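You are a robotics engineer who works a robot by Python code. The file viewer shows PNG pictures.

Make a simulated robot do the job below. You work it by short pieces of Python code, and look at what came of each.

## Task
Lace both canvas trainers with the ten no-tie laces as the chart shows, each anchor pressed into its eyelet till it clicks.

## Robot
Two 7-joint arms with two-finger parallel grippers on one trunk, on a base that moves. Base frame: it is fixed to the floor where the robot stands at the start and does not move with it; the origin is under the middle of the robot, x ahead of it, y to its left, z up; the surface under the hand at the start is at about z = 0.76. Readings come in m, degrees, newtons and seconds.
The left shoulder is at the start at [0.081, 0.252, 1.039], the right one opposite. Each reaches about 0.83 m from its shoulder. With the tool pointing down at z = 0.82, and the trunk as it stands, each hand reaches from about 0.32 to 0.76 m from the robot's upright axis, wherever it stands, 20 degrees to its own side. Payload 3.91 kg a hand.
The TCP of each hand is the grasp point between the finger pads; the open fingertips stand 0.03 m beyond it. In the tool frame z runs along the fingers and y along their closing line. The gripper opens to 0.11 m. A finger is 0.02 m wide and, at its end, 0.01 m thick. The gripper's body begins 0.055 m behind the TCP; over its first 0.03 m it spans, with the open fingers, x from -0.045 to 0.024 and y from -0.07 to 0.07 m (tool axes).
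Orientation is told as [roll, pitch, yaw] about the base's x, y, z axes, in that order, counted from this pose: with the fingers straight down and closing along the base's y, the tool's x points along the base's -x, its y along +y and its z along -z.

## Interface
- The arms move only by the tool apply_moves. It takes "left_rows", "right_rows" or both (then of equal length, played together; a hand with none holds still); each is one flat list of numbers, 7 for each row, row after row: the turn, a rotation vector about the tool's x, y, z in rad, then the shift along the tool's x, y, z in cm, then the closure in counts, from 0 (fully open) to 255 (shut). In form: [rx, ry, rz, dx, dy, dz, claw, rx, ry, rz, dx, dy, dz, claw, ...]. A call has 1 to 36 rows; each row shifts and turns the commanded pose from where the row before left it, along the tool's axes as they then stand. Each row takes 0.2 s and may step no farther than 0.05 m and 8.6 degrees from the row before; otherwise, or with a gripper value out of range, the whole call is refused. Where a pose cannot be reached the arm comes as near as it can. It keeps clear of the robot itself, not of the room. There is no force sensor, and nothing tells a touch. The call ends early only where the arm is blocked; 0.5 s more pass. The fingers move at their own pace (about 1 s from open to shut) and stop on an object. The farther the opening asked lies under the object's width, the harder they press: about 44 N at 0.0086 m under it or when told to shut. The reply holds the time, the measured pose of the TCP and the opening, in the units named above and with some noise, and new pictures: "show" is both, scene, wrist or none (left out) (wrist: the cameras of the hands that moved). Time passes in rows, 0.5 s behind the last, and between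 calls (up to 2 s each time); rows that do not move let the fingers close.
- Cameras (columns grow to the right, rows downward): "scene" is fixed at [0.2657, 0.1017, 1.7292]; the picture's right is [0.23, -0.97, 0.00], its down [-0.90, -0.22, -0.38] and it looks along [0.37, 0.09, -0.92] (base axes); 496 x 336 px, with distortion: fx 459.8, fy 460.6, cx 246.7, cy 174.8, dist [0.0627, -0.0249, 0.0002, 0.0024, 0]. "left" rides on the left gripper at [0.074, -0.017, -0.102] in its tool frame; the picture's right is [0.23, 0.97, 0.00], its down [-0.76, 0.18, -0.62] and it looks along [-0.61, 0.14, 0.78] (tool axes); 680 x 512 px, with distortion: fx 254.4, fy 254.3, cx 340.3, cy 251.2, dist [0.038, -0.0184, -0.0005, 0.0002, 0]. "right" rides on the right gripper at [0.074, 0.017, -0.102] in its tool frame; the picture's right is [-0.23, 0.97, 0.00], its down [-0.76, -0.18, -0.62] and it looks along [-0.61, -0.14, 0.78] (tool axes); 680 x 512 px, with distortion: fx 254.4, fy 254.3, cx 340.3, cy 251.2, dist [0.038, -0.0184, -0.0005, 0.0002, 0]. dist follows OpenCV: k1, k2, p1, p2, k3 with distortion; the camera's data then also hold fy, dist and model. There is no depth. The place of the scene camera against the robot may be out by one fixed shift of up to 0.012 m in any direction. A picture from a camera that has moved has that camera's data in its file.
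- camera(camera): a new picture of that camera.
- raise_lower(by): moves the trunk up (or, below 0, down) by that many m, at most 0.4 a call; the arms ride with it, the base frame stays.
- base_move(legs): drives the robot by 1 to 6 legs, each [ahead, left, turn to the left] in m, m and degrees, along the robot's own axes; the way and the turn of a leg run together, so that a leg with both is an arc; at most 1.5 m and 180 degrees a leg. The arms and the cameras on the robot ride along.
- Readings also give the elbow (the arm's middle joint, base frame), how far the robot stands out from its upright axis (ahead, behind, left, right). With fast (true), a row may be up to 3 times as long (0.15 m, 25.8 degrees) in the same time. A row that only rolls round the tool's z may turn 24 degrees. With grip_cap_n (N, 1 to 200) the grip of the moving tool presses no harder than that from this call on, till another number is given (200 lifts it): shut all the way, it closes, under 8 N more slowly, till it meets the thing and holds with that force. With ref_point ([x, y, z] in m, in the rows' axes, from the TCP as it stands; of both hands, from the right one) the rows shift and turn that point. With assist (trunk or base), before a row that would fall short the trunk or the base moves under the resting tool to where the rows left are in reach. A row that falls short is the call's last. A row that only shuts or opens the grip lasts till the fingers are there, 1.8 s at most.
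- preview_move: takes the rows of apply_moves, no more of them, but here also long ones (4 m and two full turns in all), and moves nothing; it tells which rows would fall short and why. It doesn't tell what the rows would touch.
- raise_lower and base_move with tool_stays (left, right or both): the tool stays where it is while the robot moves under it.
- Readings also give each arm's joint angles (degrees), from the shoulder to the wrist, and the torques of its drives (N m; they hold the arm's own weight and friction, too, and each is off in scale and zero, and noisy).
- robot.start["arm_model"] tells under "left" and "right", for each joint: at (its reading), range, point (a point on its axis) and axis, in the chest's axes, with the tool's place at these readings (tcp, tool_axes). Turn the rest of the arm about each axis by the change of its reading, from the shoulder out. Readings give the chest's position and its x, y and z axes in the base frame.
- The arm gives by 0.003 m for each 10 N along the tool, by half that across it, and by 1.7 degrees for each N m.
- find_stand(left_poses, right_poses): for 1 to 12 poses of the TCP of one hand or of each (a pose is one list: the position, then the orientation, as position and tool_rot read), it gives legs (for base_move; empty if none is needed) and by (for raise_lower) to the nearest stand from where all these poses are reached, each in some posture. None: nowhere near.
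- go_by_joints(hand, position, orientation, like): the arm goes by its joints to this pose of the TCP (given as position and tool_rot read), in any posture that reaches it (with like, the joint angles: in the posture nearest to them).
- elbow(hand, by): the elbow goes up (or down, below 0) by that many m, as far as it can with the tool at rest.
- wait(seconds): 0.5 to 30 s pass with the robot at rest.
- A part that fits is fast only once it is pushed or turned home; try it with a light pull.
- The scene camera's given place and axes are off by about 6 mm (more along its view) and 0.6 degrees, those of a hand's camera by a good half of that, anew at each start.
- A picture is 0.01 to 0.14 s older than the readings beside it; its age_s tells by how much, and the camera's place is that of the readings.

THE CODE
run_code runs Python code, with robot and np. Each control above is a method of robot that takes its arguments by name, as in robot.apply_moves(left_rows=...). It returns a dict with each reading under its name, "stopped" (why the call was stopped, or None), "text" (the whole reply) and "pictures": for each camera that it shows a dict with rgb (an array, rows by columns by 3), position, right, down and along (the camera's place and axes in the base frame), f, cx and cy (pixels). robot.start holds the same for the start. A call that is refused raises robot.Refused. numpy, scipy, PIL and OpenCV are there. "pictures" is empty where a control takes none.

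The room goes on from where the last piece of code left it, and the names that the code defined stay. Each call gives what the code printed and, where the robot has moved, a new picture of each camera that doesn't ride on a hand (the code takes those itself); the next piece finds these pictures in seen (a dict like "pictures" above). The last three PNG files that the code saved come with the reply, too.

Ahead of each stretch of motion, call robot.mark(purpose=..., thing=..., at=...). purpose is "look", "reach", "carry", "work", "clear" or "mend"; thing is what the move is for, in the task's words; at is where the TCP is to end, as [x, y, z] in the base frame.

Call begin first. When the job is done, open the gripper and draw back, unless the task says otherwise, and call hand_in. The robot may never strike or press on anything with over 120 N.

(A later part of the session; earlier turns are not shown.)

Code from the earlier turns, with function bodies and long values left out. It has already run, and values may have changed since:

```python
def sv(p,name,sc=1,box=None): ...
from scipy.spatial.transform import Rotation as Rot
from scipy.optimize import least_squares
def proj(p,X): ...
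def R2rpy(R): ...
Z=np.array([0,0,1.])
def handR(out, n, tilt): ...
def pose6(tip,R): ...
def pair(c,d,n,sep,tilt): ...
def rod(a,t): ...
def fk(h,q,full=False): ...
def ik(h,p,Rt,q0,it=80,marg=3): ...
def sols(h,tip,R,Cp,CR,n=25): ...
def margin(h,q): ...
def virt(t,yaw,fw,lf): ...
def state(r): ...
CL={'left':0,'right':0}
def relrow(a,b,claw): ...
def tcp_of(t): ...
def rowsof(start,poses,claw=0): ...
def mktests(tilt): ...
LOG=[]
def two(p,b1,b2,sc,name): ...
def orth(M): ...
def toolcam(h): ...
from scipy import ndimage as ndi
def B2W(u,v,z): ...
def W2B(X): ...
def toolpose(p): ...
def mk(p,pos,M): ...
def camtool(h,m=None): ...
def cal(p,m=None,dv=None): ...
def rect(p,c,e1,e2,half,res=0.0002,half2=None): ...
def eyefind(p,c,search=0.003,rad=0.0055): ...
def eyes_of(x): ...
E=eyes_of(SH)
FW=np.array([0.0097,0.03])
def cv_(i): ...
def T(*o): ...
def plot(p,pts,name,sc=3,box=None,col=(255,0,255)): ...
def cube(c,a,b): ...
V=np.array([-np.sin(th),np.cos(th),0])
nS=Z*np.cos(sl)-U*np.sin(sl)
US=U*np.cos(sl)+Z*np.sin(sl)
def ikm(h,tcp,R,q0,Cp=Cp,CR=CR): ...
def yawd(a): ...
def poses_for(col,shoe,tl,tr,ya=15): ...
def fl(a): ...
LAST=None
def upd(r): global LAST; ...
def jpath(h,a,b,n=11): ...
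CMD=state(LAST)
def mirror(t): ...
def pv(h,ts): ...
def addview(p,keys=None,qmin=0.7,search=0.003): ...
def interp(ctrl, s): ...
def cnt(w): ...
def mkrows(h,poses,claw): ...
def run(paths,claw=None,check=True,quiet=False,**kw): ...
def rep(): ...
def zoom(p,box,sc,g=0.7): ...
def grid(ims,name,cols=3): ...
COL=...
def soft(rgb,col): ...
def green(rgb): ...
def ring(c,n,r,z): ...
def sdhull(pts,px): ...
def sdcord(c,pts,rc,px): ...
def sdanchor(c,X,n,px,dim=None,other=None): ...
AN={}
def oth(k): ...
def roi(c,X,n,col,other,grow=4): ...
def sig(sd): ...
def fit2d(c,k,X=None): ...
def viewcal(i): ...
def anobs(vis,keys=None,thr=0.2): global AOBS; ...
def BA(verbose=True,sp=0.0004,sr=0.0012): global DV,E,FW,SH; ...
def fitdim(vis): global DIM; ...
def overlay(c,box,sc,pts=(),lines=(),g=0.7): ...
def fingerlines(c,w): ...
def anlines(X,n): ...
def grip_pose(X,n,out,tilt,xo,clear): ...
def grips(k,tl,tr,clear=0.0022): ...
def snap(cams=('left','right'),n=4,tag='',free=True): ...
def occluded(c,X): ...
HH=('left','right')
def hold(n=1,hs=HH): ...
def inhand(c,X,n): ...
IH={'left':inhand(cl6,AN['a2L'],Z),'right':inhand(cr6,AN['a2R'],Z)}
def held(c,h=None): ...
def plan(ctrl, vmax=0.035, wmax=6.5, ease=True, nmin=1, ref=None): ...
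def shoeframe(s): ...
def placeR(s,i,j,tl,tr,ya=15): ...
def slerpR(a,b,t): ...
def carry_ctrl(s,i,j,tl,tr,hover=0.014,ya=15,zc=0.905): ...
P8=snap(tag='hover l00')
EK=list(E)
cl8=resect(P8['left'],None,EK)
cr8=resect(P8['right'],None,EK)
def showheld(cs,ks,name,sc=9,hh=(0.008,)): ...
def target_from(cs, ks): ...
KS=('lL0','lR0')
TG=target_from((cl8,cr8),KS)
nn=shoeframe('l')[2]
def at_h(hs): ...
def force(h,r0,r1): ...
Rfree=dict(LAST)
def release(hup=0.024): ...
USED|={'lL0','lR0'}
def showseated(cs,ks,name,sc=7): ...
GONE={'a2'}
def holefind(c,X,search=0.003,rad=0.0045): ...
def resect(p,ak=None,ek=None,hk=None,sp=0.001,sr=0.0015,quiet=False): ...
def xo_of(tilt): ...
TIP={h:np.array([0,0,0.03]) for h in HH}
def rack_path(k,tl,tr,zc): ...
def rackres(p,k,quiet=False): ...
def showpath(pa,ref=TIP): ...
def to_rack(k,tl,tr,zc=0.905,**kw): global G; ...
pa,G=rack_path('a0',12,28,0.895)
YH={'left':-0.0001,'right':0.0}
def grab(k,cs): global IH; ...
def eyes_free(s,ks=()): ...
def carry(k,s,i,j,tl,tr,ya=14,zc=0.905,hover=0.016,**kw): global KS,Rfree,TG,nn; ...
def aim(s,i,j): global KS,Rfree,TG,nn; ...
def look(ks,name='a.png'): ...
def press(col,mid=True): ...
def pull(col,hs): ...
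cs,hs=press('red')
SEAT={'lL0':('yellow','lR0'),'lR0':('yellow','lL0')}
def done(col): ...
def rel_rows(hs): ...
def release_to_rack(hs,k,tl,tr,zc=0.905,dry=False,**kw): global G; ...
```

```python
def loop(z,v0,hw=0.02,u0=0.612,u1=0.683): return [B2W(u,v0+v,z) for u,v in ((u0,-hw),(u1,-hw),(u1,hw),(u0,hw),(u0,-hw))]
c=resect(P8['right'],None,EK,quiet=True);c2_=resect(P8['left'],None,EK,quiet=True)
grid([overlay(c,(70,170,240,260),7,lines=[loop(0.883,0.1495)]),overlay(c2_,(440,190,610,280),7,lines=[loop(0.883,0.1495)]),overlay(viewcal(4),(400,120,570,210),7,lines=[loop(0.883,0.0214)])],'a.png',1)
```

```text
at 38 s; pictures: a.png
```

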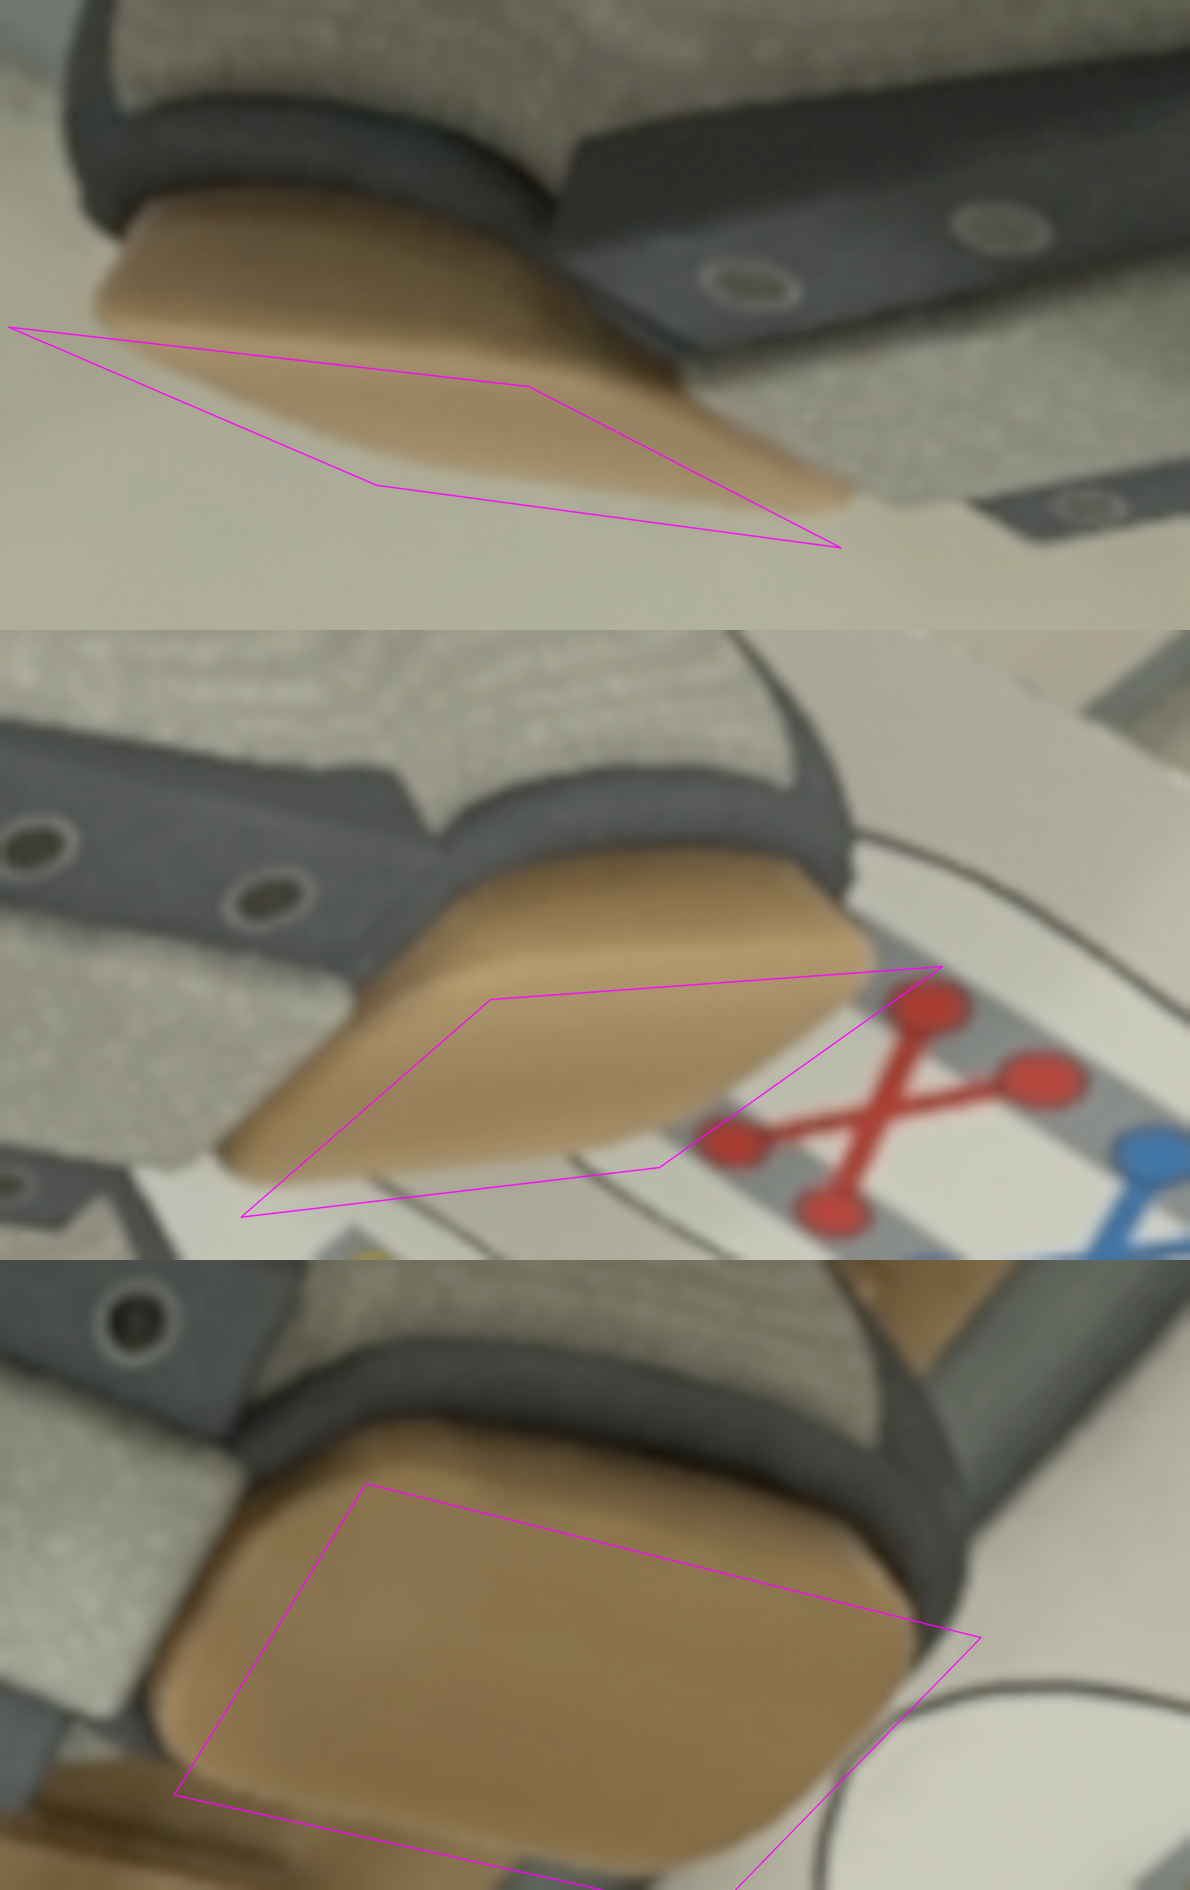

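```python
cs=release_to_rack(hs,'a4',6,33,0.92)
sv(LOG[-1]['left'],'b.png',1.5,(0,0,680,340))
```

```text
left t 42.9 tip [ 0.6729 -0.1073  0.7836] err mm [ 1.2  0.1 -0. ] deg [ 0.1 -0.1 -0.1] w 0.0214 q [116, 0, -84, 60, 83, -87, -30]
right t 42.9 tip [ 0.6727 -0.1563  0.788 ] err mm [0.8 0.9 0. ] deg [-0.1 -0.1 -0.1] w 0.0221 q [101, 33, -65, 83, 93, -76, -47]
left n 7 rms 0.42 true-cmd mm [1.33 0.69 0.14]
right n 7 rms 0.42 true-cmd mm [ 1.28  1.3  -0.86]
left anchor in tool mm [ 1.11 -1.33 31.64] planned [ 1.79 -0.   31.43]
right anchor in tool mm [ 8.28  1.28 30.81] planned [ 7.67 -0.   32.23]
at 43 s; pictures: scene, l.png, a.png, b.png
```

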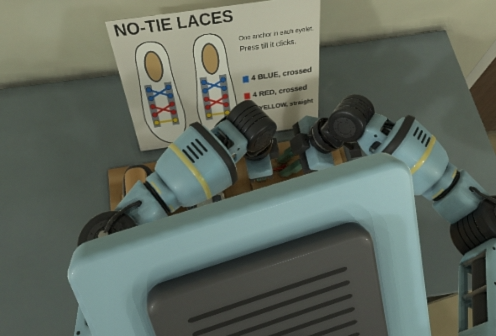

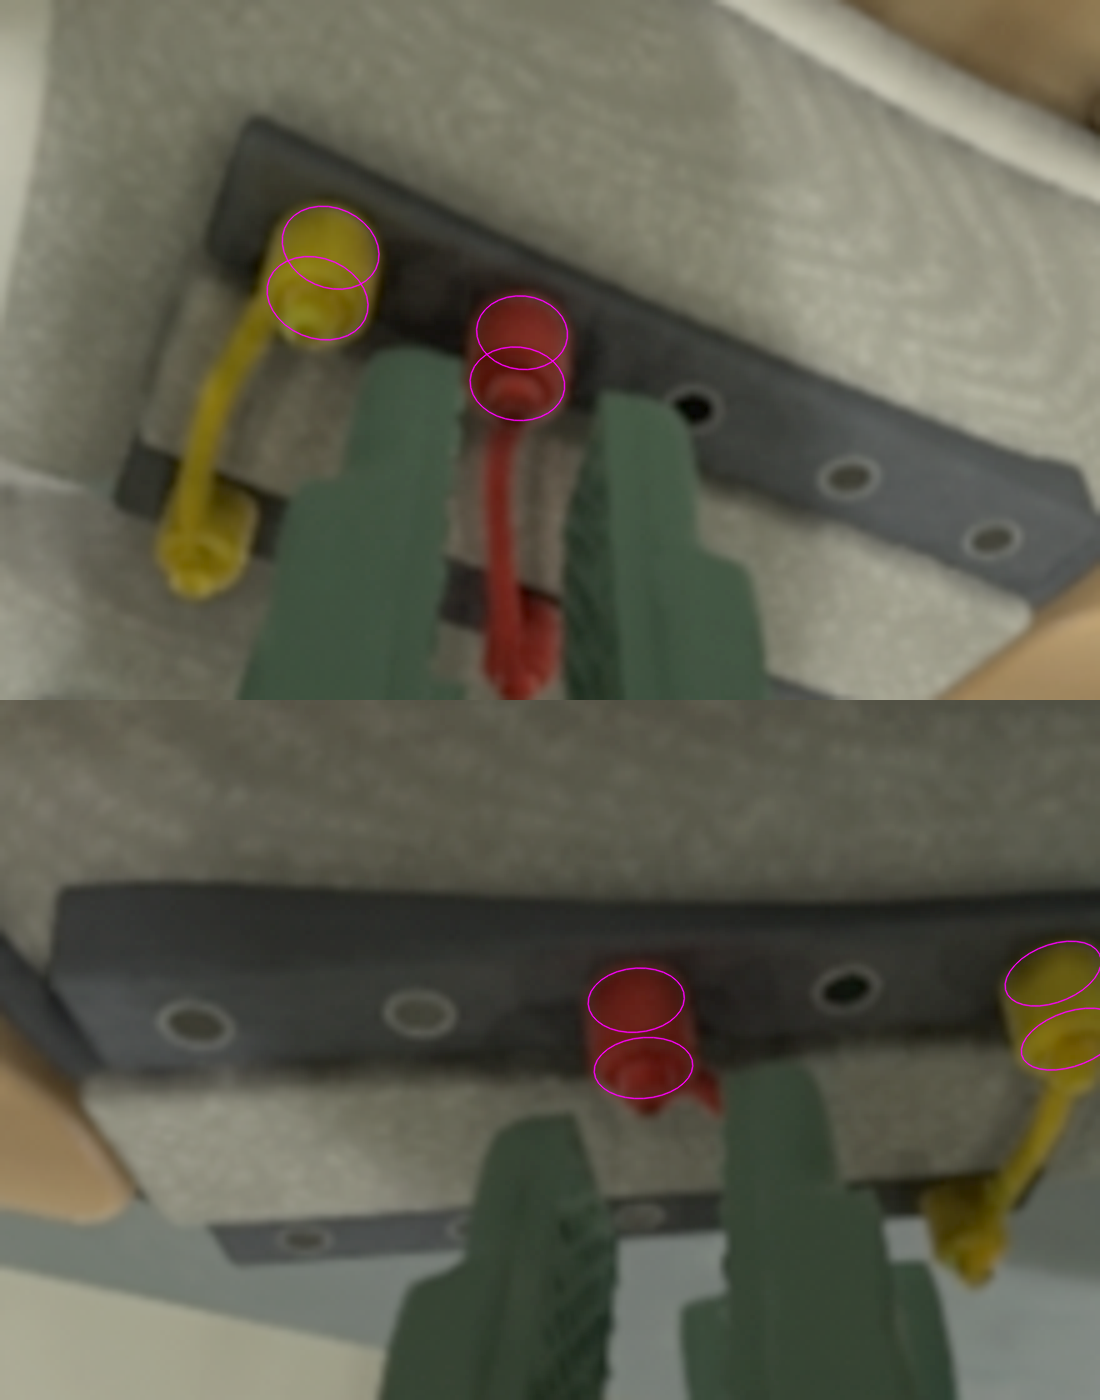

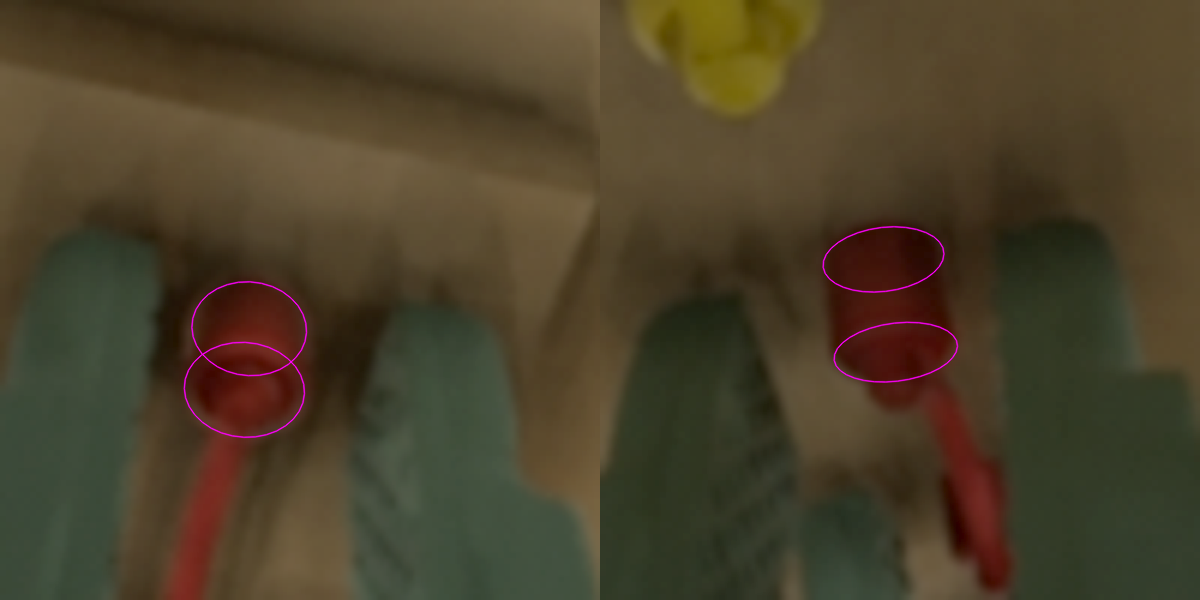

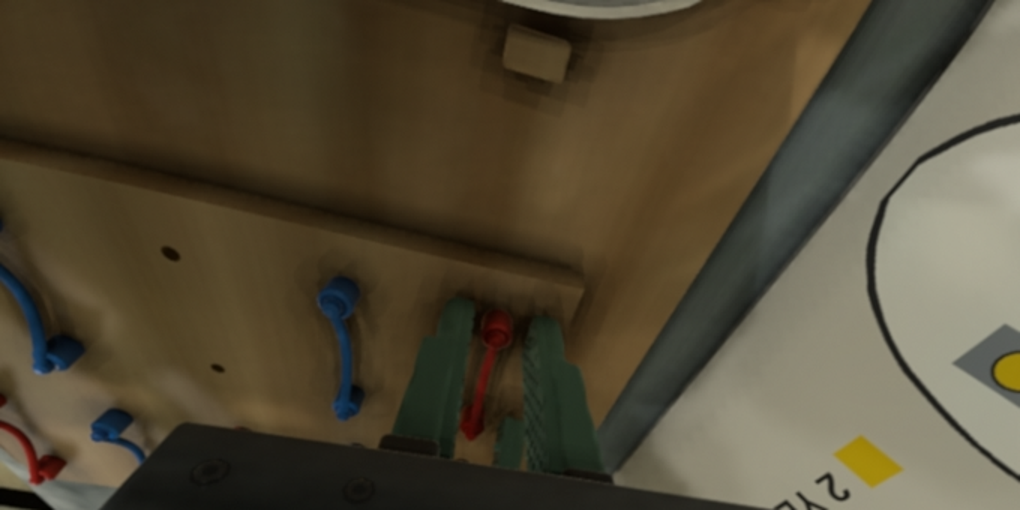

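```python
def soft2(rgb,col):
    f=rgb.astype(float)+2;R,G_,Bl=f[...,0],f[...,1],f[...,2]
    if col=='red': t=((R-G_)/(R+G_)-0.08)/0.38
    elif col=='blue': t=((Bl-R)/(Bl+R)-0.15)/0.36
    else: t=((np.minimum(G_,R)-Bl)/(G_+Bl)-0.22)/0.45*(np.abs(R-G_)/(R+G_)<0.2)
    return np.clip(t,0,1)
def fitseat(c,k,X=None,n=None,col=None,other=None):
    if X is None: col,ok=SEAT[k];X=E[k];n=nS;other=E[ok]
    uv=proj(c,X+n*0.006)[0];dep=(X-c['position'])@c['along']
    if dep<0.04: return None
    r=int(0.014*c['f']/dep*1.3+4)
    if not(r<uv[0]<679-r and r<uv[1]<285): return None
    xx,yy=np.meshgrid(np.arange(int(uv[0])-r,int(uv[0])+r+1),np.arange(int(uv[1])-r,int(uv[1])+r+1));px=np.c_[xx.ravel(),yy.ravel()].astype(float)
    sd,sc=sdanchor(c,X,n,px,None,other);rgb=c['rgb'][yy,xx];m=soft2(rgb,col).ravel()
    f=rgb.astype(float)+2;g=((f[...,1]-f[...,0])/(f[...,1]+f[...,0])>0.06)&((f[...,1]-f[...,2])/(f[...,1]+f[...,2])>0.04)
    g=ndi.binary_dilation(ndi.binary_opening(g),iterations=2).ravel()
    if g[sd<0].mean()>0.25 or m[(sd<0)&~g].mean()<0.6: return None
    keep=(sd<4)&~g&((sc>3)|(sd<-1.5));px=px[keep];m=m[keep]
    s=least_squares(lambda d:np.r_[sig(sdanchor(c,X,n,px-d[:2])-d[2])-m,0.8*(d[2]-0.4)],[0.,0,0.4],method='lm')
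    return proj(c,X+n*0.005)[0]+s.x[:2],np.sqrt((s.fun**2).mean()),s.x
for o in LOG[-8:]:
    if o['left']['tag'] in('released','hover'):
        for h in HH:
            c=resect(o[h],None,eyes_free('l'),quiet=True)
            print(o[h]['tag'],h,[(k,np.round(a[2],2).tolist(),round(a[1],2)) for k in SEAT for a in [fitseat(c,k)] if a and (o[h]['tag']=='released' or k[2]=='0')])
```

```text
hover left [('lL0', [-0.53, 0.32, 1.75], np.float64(0.22)), ('lR0', [0.11, -2.26, 0.82], np.float64(0.17))]
hover right [('lL0', [0.61, -0.63, -0.17], np.float64(0.1)), ('lR0', [-0.15, 0.05, 0.37], np.float64(0.11))]
released left [('lL0', [-1.34, 0.71, 1.77], np.float64(0.22)), ('lR0', [-0.47, -1.9, 0.43], np.float64(0.17)), ('lL1', [-0.26, -0.46, 1.29], np.float64(0.1)), ('lR2', [-0.54, -0.6, 0.29], np.float64(0.07))]
released right [('lL0', [0.45, -0.37, -0.26], np.float64(0.1)), ('lR0', [-0.27, 0.18, 0.04], np.float64(0.1)), ('lR2', [0.39, -0.67, 1.17], np.float64(0.09))]
at 43 s; pictures: none, as the robot has not moved
```

```python
cg=grab('a4',cs)
cs=carry('a4','l',2,1,6,33,zc=0.925)
```

```text
left t 43.8 tip [ 0.6718 -0.1089  0.7826] err mm [ 1.2 -1.1 -0.9] deg [ 0.1 -0.1 -0.1] w 0.0107 q [116, 0, -84, 61, 83, -87, -30]
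right t 43.8 tip [ 0.6723 -0.1565  0.7875] err mm [ 1.7  1.7 -1.1] deg [-0.1 -0.1 -0.1] w 0.0105 q [100, 33, -65, 83, 93, -76, -47]
left n 7 rms 0.39 true-cmd mm [1.46 1.01 0.32]
right n 7 rms 0.46 true-cmd mm [ 1.52  1.32 -0.82]
left in hand [ 1.29 -0.24 31.7 ]
right in hand [ 7.88  0.25 31.83]
left t 47.9 tip [0.5331 0.1736 0.874 ] err mm [0.5 0.3 0.2] deg [ 0.  -0.  -0.2] w 0.0107 q [117, 62, -73, 133, 81, -89, -34]
right t 47.9 tip [0.5078 0.1298 0.8687] err mm [-1.3 -0.  -1.5] deg [-0.2 -0.2  0. ] w 0.0105 q [113, 0, -82, 110, 49, -76, 26]
left n 3 rms 0.04 true-cmd mm [ 0.03 -0.32  0.48]
right n 2 rms 0.06 true-cmd mm [-0.89  0.58 -0.3 ]
[('lL3', [-0.1, -0.0]), ('lL4', [0.1, 0.0]), ('lR4', [-0.0, 0.0])]
[('lR3', [0.1, -0.1]), ('lR4', [-0.1, 0.1])]
left base-eyelet mm (along,across,up) [ 0.18 -0.32 16.45] axis off 0.16
right base-eyelet mm (along,across,up) [-0.92  0.58 15.99] axis off 0.18
at 48 s; pictures: scene, b.png, l.png
```

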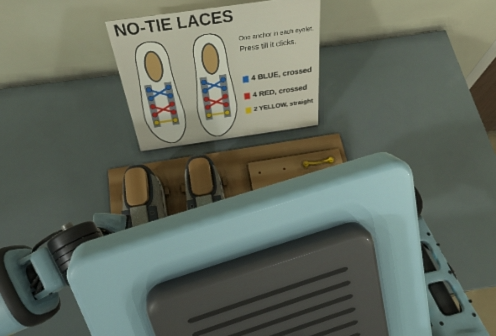

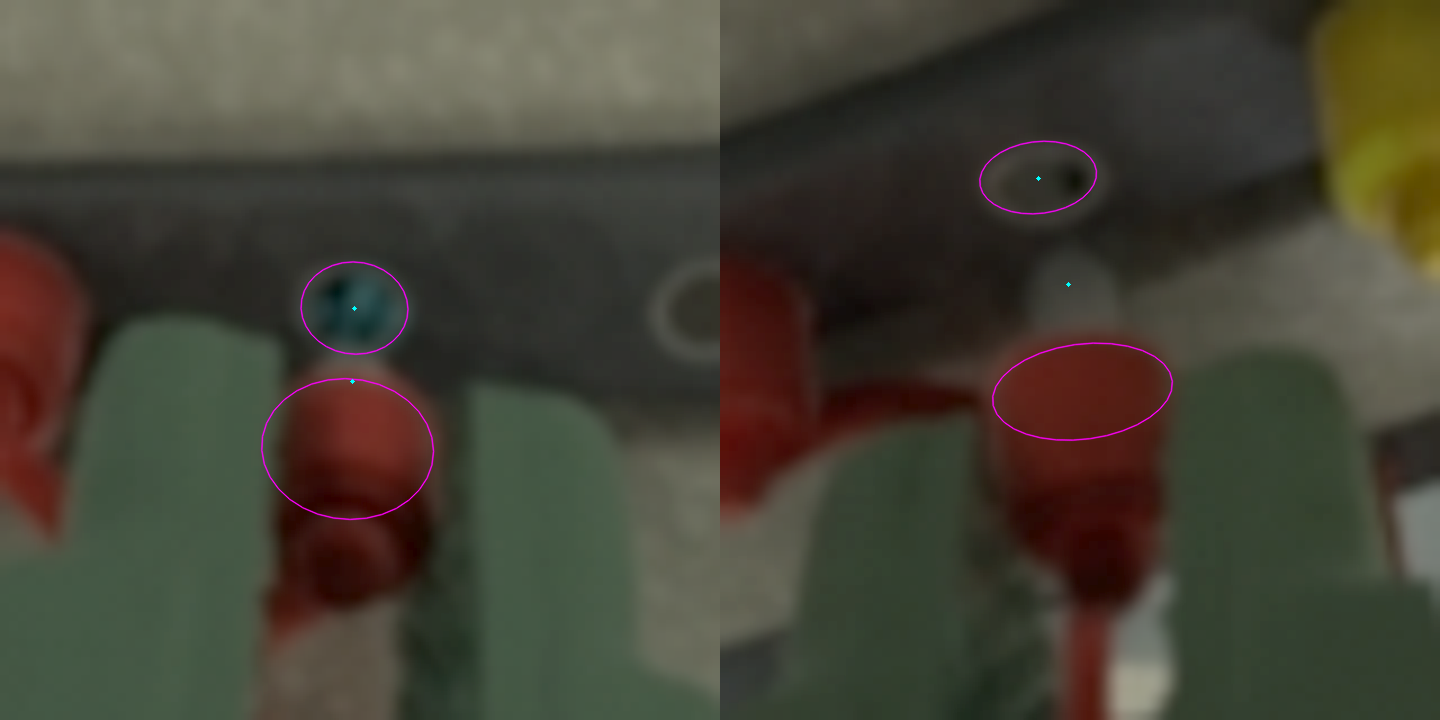

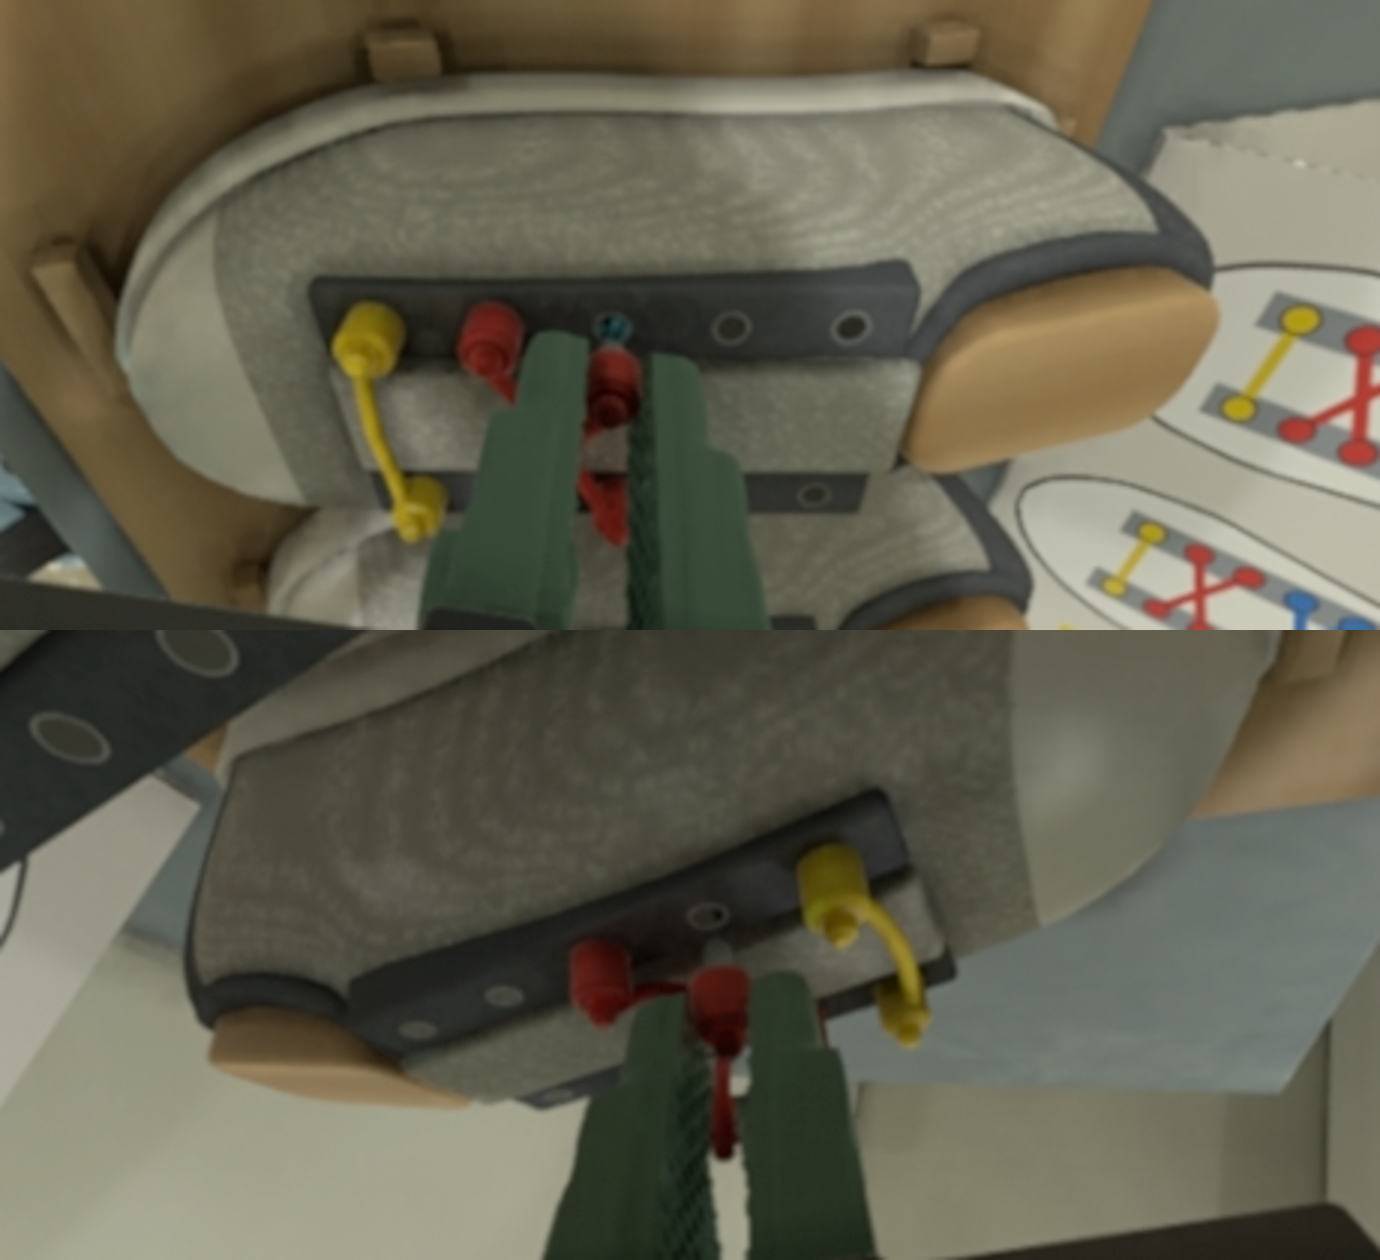

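```python
def eyefind(p,c,search=0.003,rad=0.0056,rin=0.0033):
    res=0.0002;k=int(round(rad/res));s=int(round(search/res))
    rgb=rect(p,c,-V,-US,(k+s)*res,res);f=rgb.astype(float)+3;g=np.log(f.mean(2)+10);n=g.shape[0]//2
    bad=((f[...,0]-f[...,2])/(f[...,0]+f[...,2])>0.2)|((f[...,2]-f[...,0])/(f[...,0]+f[...,2])>0.25)|green(rgb)
    bad=ndi.binary_dilation(ndi.binary_opening(bad,iterations=3),iterations=3)
    yy,xx=np.mgrid[-k:k+1,-k:k+1];rr=np.hypot(xx,yy);m=(rr<=k)&(rr>=rin/res);bins=((rr[m]-rin/res)/1.5).astype(int)
    A_=np.c_[np.ones(m.sum()),xx[m],yy[m]]
    S=np.zeros((2*s+1,2*s+1));Q=S.copy()
    for i in range(-s,s+1):
        for j in range(-s,s+1):
            ok=~bad[n+i-k:n+i+k+1,n+j-k:n+j+k+1][m]
            if ok.mean()<0.6: continue
            w=g[n+i-k:n+i+k+1,n+j-k:n+j+k+1][m][ok];w=w-w.mean();b=bins[ok];cn=np.bincount(b,minlength=8)+1e-9;pr=np.bincount(b,w,minlength=8)/cn
            S[i+s,j+s]=pr[1:4].mean()-pr[5:8].mean();Q[i+s,j+s]=(pr**2*cn).sum()/((w**2).sum()+1e-9)
    i,j=np.unravel_index(S.argmax(),S.shape)
    if not(0<i<2*s and 0<j<2*s): return None,0
    di=0.5*(S[i-1,j]-S[i+1,j])/(S[i-1,j]-2*S[i,j]+S[i+1,j]);dj=0.5*(S[i,j-1]-S[i,j+1])/(S[i,j-1]-2*S[i,j]+S[i,j+1])
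    X=c-V*(j+dj-s)*res-US*(i+di-s)*res
    return proj(p,X)[0],Q[i,j]+0.2*(S[i,j]>0.08)
for c in cs+[cl8,cr8]:
    out=[]
    for k in EK:
        uv=proj(c,E[k])[0]
        if k[0]=='l' and k[1]==c['cam'][0].upper() and (k not in USED or c is cl8 or c is cr8):
            w,q=eyefind(c,E[k],0.002);out.append((k,None if w is None else np.round(w-uv,2).tolist(),round(float(q),2)))
    print(c['cam'],out)
```

```text
left [('lL2', [0.28, -0.1], 0.77), ('lL3', [-0.11, 0.21], 1.04), ('lL4', [-0.12, 0.13], 0.87)]
right [('lR1', [0.75, 0.78], 0.87), ('lR3', [0.27, 0.27], 0.95), ('lR4', [0.27, 0.09], 0.97)]
left [('lL0', [-0.11, 0.09], 0.59), ('lL1', [-0.13, 0.12], 0.97), ('lL2', [-0.04, 0.12], 0.8), ('lL3', [-0.09, 0.16], 0.97), ('lL4', [-0.15, 0.08], 1.0)]
right [('lR0', [0.28, 0.1], 0.86), ('lR1', [0.16, 0.05], 1.08), ('lR2', [0.16, -0.0], 1.08), ('lR3', [0.1, -0.07], 1.05), ('lR4', [-0.16, -0.15], 1.01)]
at 48 s; pictures: none, as the robot has not moved
```

```python
def resect(p,ak=None,ek=None,hk=None,sk=None,sp=0.001,sr=0.0015,quiet=False):
    dv=np.zeros(6)
    if ek is not None and sk is None and KS: sk=[k for k in SEAT if k[0]==KS[0][0] and k[1]==p['cam'][0].upper()]
    for it in range(2):
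        c=cal(p,None,dv);ob=[]
        for k in (ak or []):
            a=fit2d(c,k)
            if a and a[1]<0.2: ob.append((k,AN[k]+0.005*Z,a[0],0.35))
        for k in (hk or []):
            X=AN[k]-0.0004*Z;uv=proj(c,X)[0]
            if not(15<uv[0]<665 and 15<uv[1]<290) or (X-c['position'])@c['along']<0.03: continue
            w=holefind(c,X)
            if w is not None and np.abs(w-uv).max()<4: ob.append((k+'h',X,w,0.3))
        for k in (sk or []):
            a=fitseat(c,k)
            if a and a[1]<0.16: ob.append((k+'s',E[k]+0.005*nS,a[0],0.7))
        for k in (ek or []):
            uv=proj(c,E[k])[0];d=c['position']-E[k]
            if not(12<uv[0]<668 and 12<uv[1]<290) or (d@nS)/np.linalg.norm(d)<0.25 or -d@c['along']<0.03: continue
            if k[1]!=p['cam'][0].upper() and occluded(c,E[k]): continue
            w,q=eyefind(c,E[k],0.0026 if it==0 else 0.0012)
            if w is not None and q>0.58: ob.append((k,E[k],w,0.2 if k[1]==p['cam'][0].upper() else 0.3))
        if not ob: break
        def f(x): return np.r_[((proj(cal(p,None,x),[o[1] for o in ob])-[o[2] for o in ob])/np.array([o[3] for o in ob])[:,None]).ravel(),x[:3]/sp,x[3:]/sr]
        s=least_squares(f,dv,loss='soft_l1',f_scale=2,x_scale=1e-3);dv=s.x
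    t,R=p['tp'];tp=(t+dv[:3],Rot.from_rotvec(dv[3:]).as_matrix()@R);c=cal(p,None,dv);c['true']=tp;c['ob']=ob
    if not quiet: print(p['cam'],'n',len(ob),'rms',round(float(np.sqrt(((proj(c,[o[1] for o in ob])-[o[2] for o in ob])**2).mean())),2) if ob else None,'true-cmd mm',np.round(W2B(tp[0]+FW[1]*tp[1][:,2]-p['cmd'][0]-FW[1]*p['cmd'][1][:,2])*1e3,2))
    return c
cs=aim('l',2,1)
```

```text
left n 5 rms 0.15 true-cmd mm [ 0.1  -0.2   0.42]
right n 4 rms 0.45 true-cmd mm [-0.49  0.55 -0.61]
[('lL1s', [0.4, 0.2]), ('lL2', [-0.0, -0.1]), ('lL3', [0.0, -0.0]), ('lL4', [0.0, 0.1]), ('lR4', [-0.0, 0.2])]
[('lR2s', [0.1, 1.2]), ('lR1', [-0.1, -0.3]), ('lR3', [0.1, 0.1]), ('lR4', [0.0, 0.2])]
left base-eyelet mm (along,across,up) [ 0.23 -0.2  16.36] axis off 0.17
right base-eyelet mm (along,across,up) [-0.62  0.55 15.57] axis off 0.23
at 48 s; pictures: b.png, l.png
```

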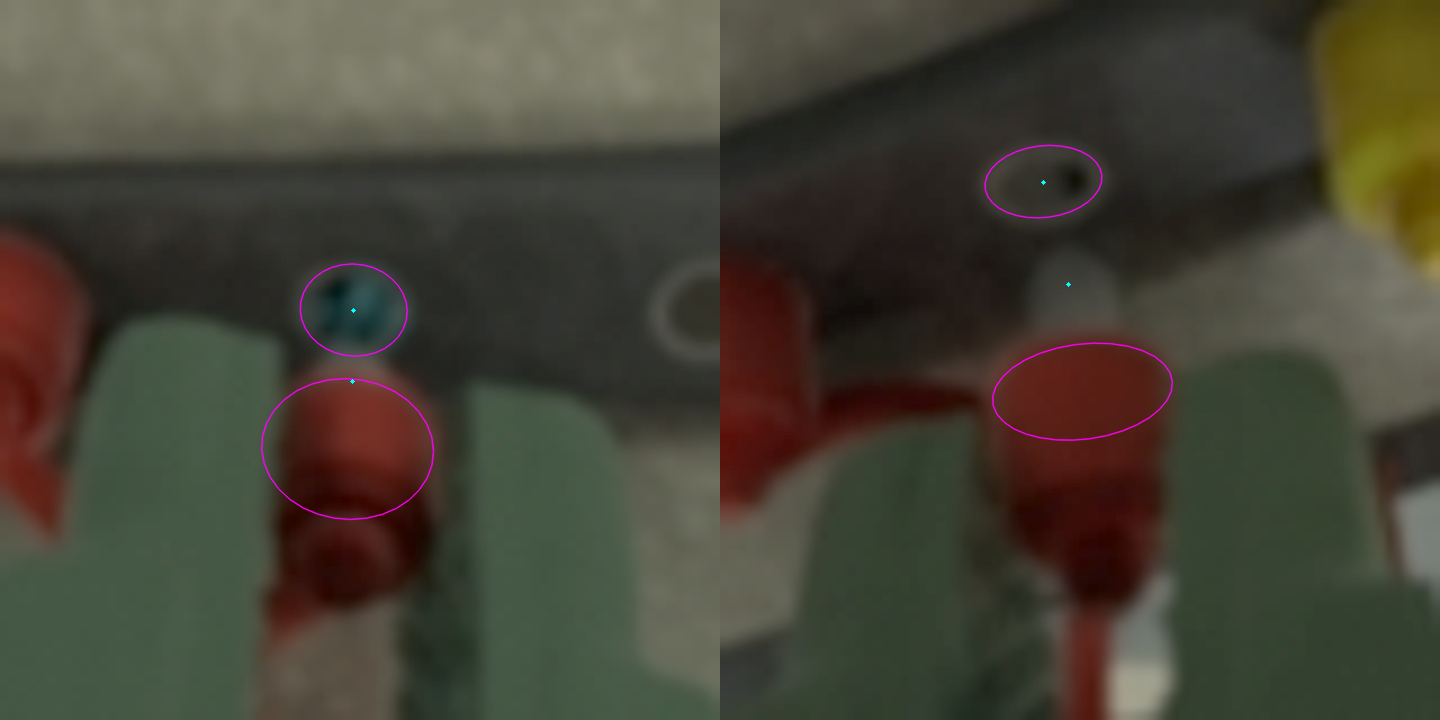

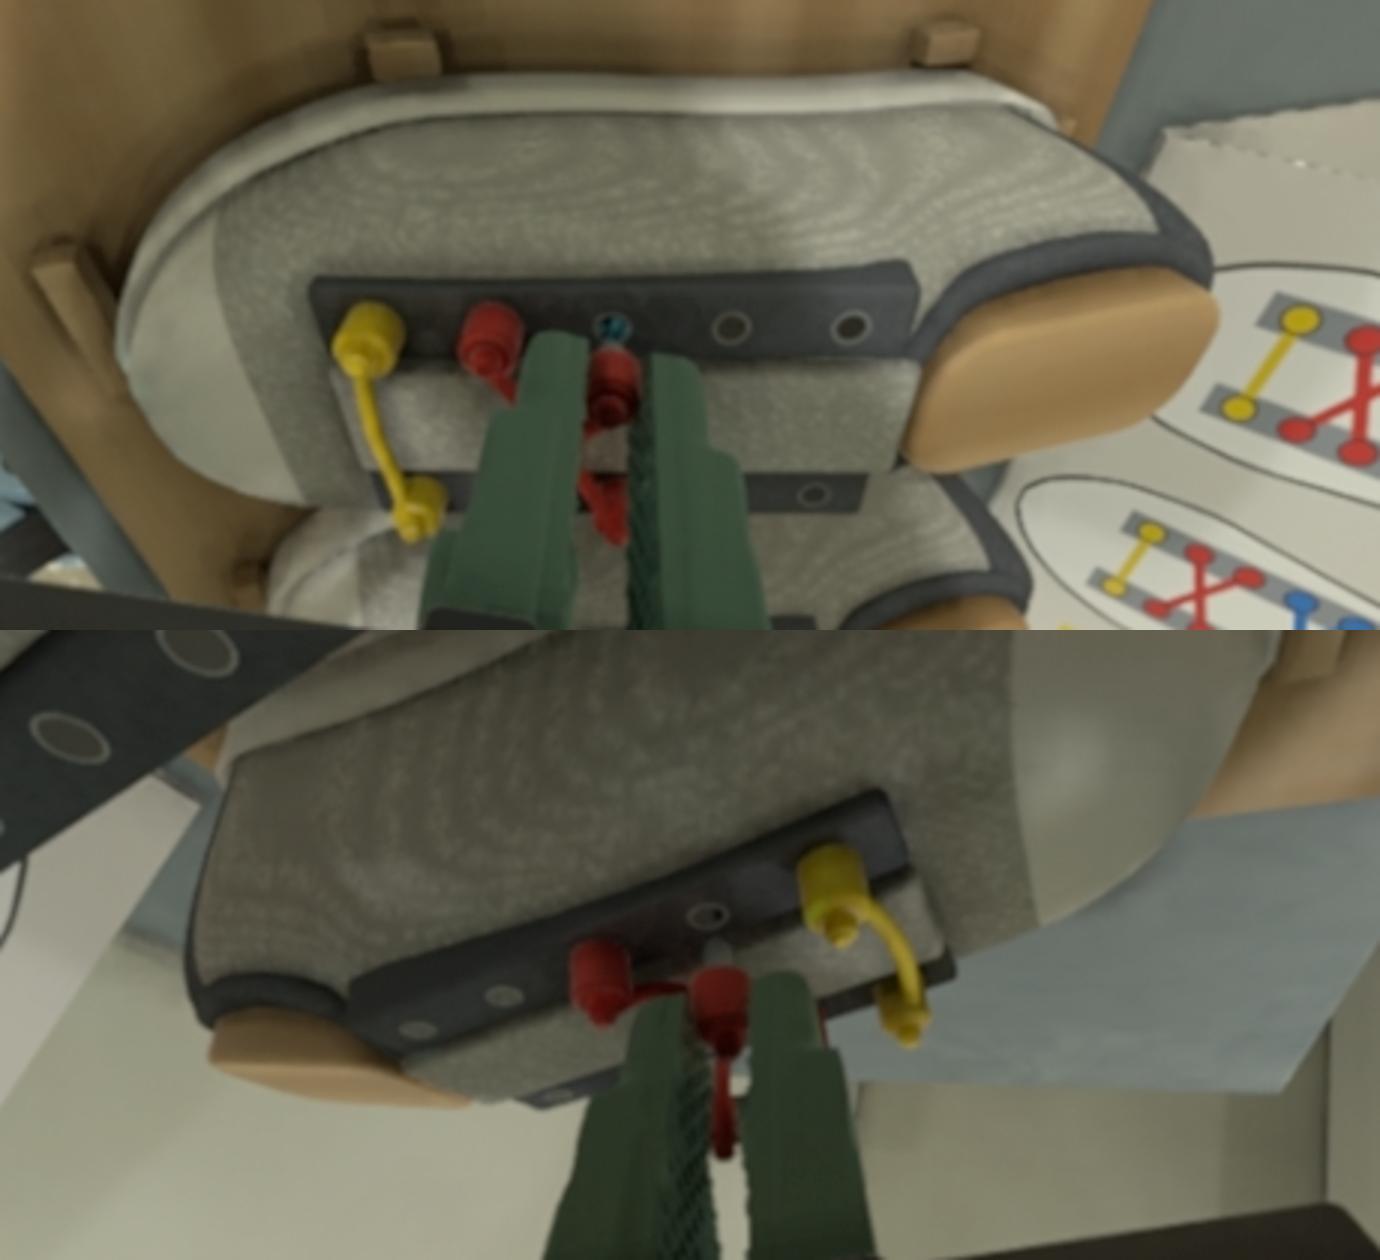

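```python
cs,hs=press('red')
if max(hs)<0.0012: cs2,hs2=pull('red',hs)
```

```text
left n 4 rms 0.27 true-cmd mm [-0.57 -0.37  2.78]
right n 3 rms 0.55 true-cmd mm [-1.97  0.74  3.33]
left base-eyelet mm (along,across,up) [ 0.11 -0.16  1.46] axis off 0.19
right base-eyelet mm (along,across,up) [-0.16  0.26  3.17] axis off 0.64
force [[-1.2, -1.1, -6.0], [0.3, 1.1, -7.0]]
left t 50.0 tip [0.5379 0.1733 0.8582] err mm [-2.2 -0.4  7. ] deg [ 0.1 -0.5 -0.2] w 0.0107 q [114, 61, -74, 132, 78, -88, -35]
right t 50.0 tip [0.5143 0.1303 0.8555] err mm [-2.6  0.7  6.8] deg [ 0.4 -0.5  0.4] w 0.0105 q [111, 1, -83, 109, 47, -74, 26]
left n 5 rms 0.3 true-cmd mm [-2.06 -0.49  7.12]
right n 2 rms 0.07 true-cmd mm [-2.97  0.7   6.54]
left base-eyelet mm (along,across,up) [ 0.07 -0.27 -0.46] axis off 0.46
right base-eyelet mm (along,across,up) [-0.08  0.23  0.02] axis off 0.88
force [[0.5, -3.6, -16.2], [0.2, 3.5, -11.4]]
left t 50.8 tip [0.5379 0.1734 0.8583] err mm [ 0.8 -0.2 -0.9] deg [ 0.  -0.  -0.1] w 0.0107 q [114, 61, -74, 133, 78, -88, -35]
right t 50.8 tip [0.5144 0.1303 0.8555] err mm [ 0.4  1.  -1.5] deg [-0.2  0.   0.1] w 0.0105 q [111, 1, -83, 109, 48, -75, 26]
left n 5 rms 0.27 true-cmd mm [ 0.58 -0.5  -0.83]
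right n 2 rms 0.07 true-cmd mm [-0.24  0.82 -1.85]
left base-eyelet mm (along,across,up) [ 0.07 -0.3  -0.29] axis off 0.18
right base-eyelet mm (along,across,up) [-0.17  0.25  0.28] axis off 0.02
force [[0.0, 0.5, 1.8], [1.2, 0.6, 2.4]]
at 51 s; pictures: scene, a.png, b.png
```

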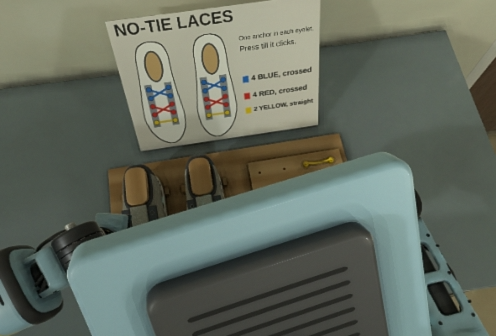

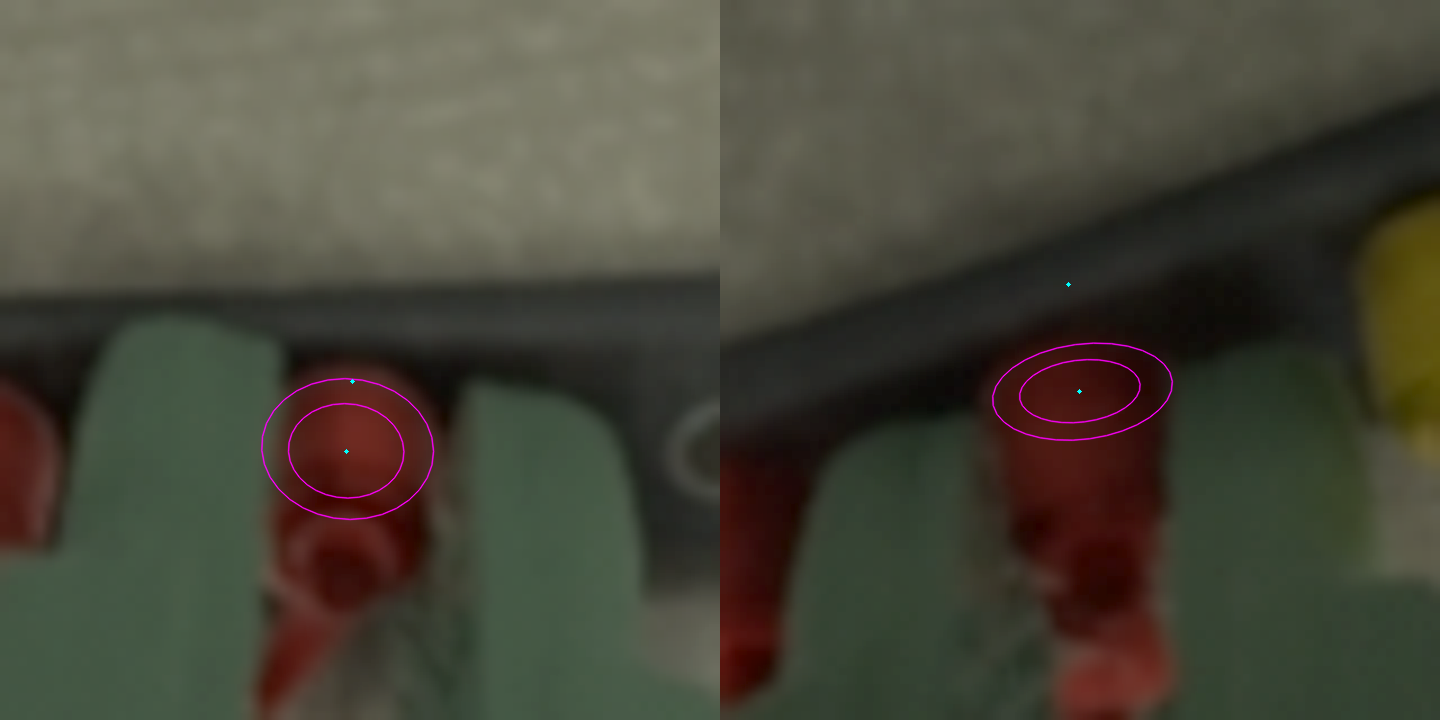

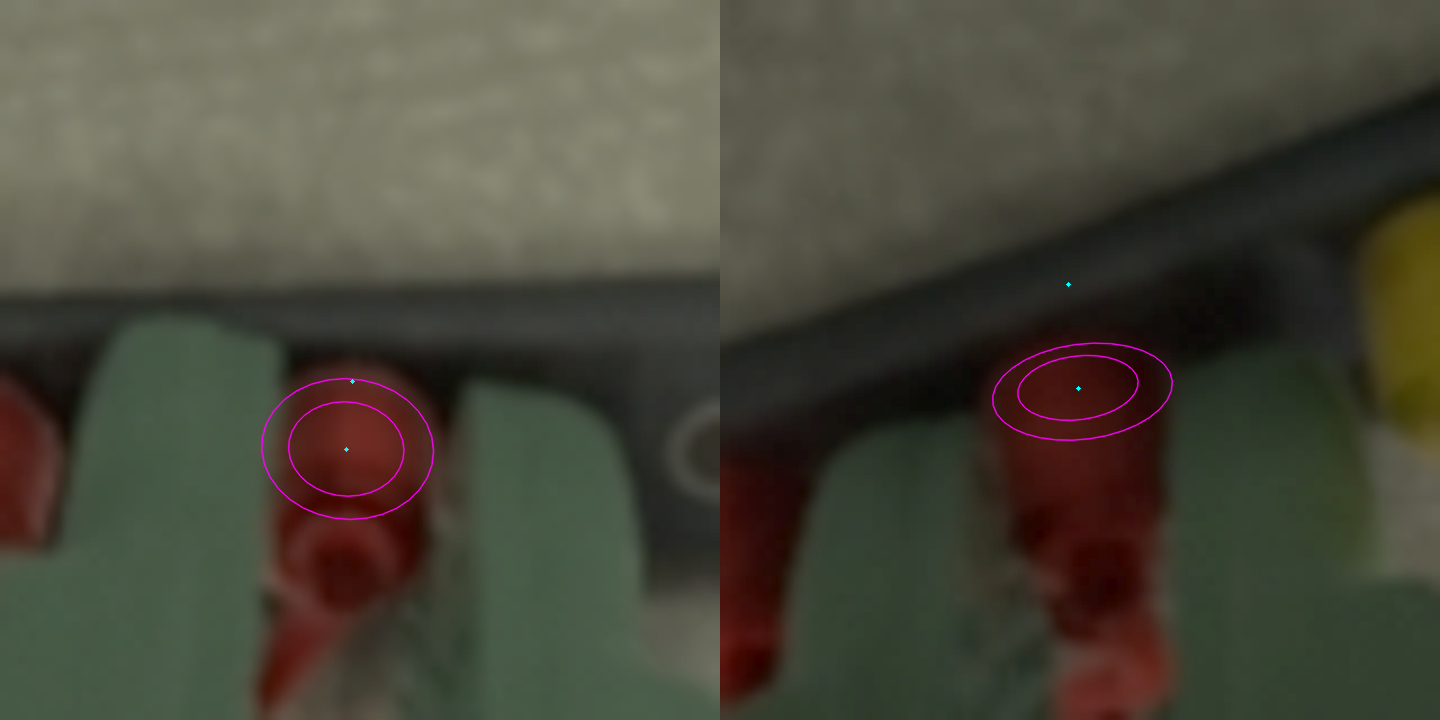

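```python
done('red')
FF=B2W(-0.0010,-0.0007,0.0003)
def rel_rows(hs):
    pre={h:[(TG[h][0]+nn*(s+d),TG[h][1]) for d in (0,0,0,0.004,0.015)] for h,s in zip(HH,hs)}
    return pre,{h:[CL[h]]+[cnt(0.0147)]*4 for h in HH}
def rack_path(k,tl,tr,zc):
    G=grips(k,tl,tr);g={h:G[h][0]+FF+G[h][1]@TIP[h] for h in HH};a={h:CMD[h][0]+CMD[h][1]@TIP[h] for h in HH}
    m0=(a['left']+a['right'])/2;m1=(g['left']+g['right'])/2;d0=a['left']-m0;d1=g['left']-m1;b0=W2B(m0);b1=W2B(m1)
    mids=[(m0+nS*max(0.025,zc-b0[2])/nS[2],0.1),(B2W(b1[0]*0.9+b0[0]*0.1,min(-0.095,b1[1]+0.08),zc),0.75),(m1+Z*0.035,1.0)]
    out={h:[] for h in HH}
    for m,t in mids:
        d=d0*(1-t)+d1*t
        for h,sg in (('left',1),('right',-1)): out[h].append((m+sg*d,slerpR(CMD[h][1],G[h][1],t)))
    for h in HH: out[h].append((g[h],G[h][1]))
    return plan(out,ref=TIP,vmax=0.035),G
cs=release_to_rack(hs,'a1',12,28,0.90)
```

```text
left t 55.4 tip [ 0.498  -0.1097  0.7842] err mm [ 0.9 -0.  -0.7] deg [ 0.  -0.1  0.2] w 0.0218 q [111, 14, -85, 108, 79, -84, 3]
right t 55.4 tip [ 0.4979 -0.157   0.7882] err mm [0.7 0.9 0.6] deg [ 0.3 -0.3  0.1] w 0.0217 q [98, 49, -72, 125, 84, -71, -19]
left n 6 rms 0.42 true-cmd mm [ 0.64 -0.14 -0.87]
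right n 11 rms 0.42 true-cmd mm [1.11 1.14 0.34]
left anchor in tool mm [ 3.83  0.36 31.28] planned [ 3.13  0.   32.01]
right anchor in tool mm [ 7.9   0.14 32.46] planned [ 7.19  0.   32.13]
at 55 s; pictures: scene, l.png, a.png
```

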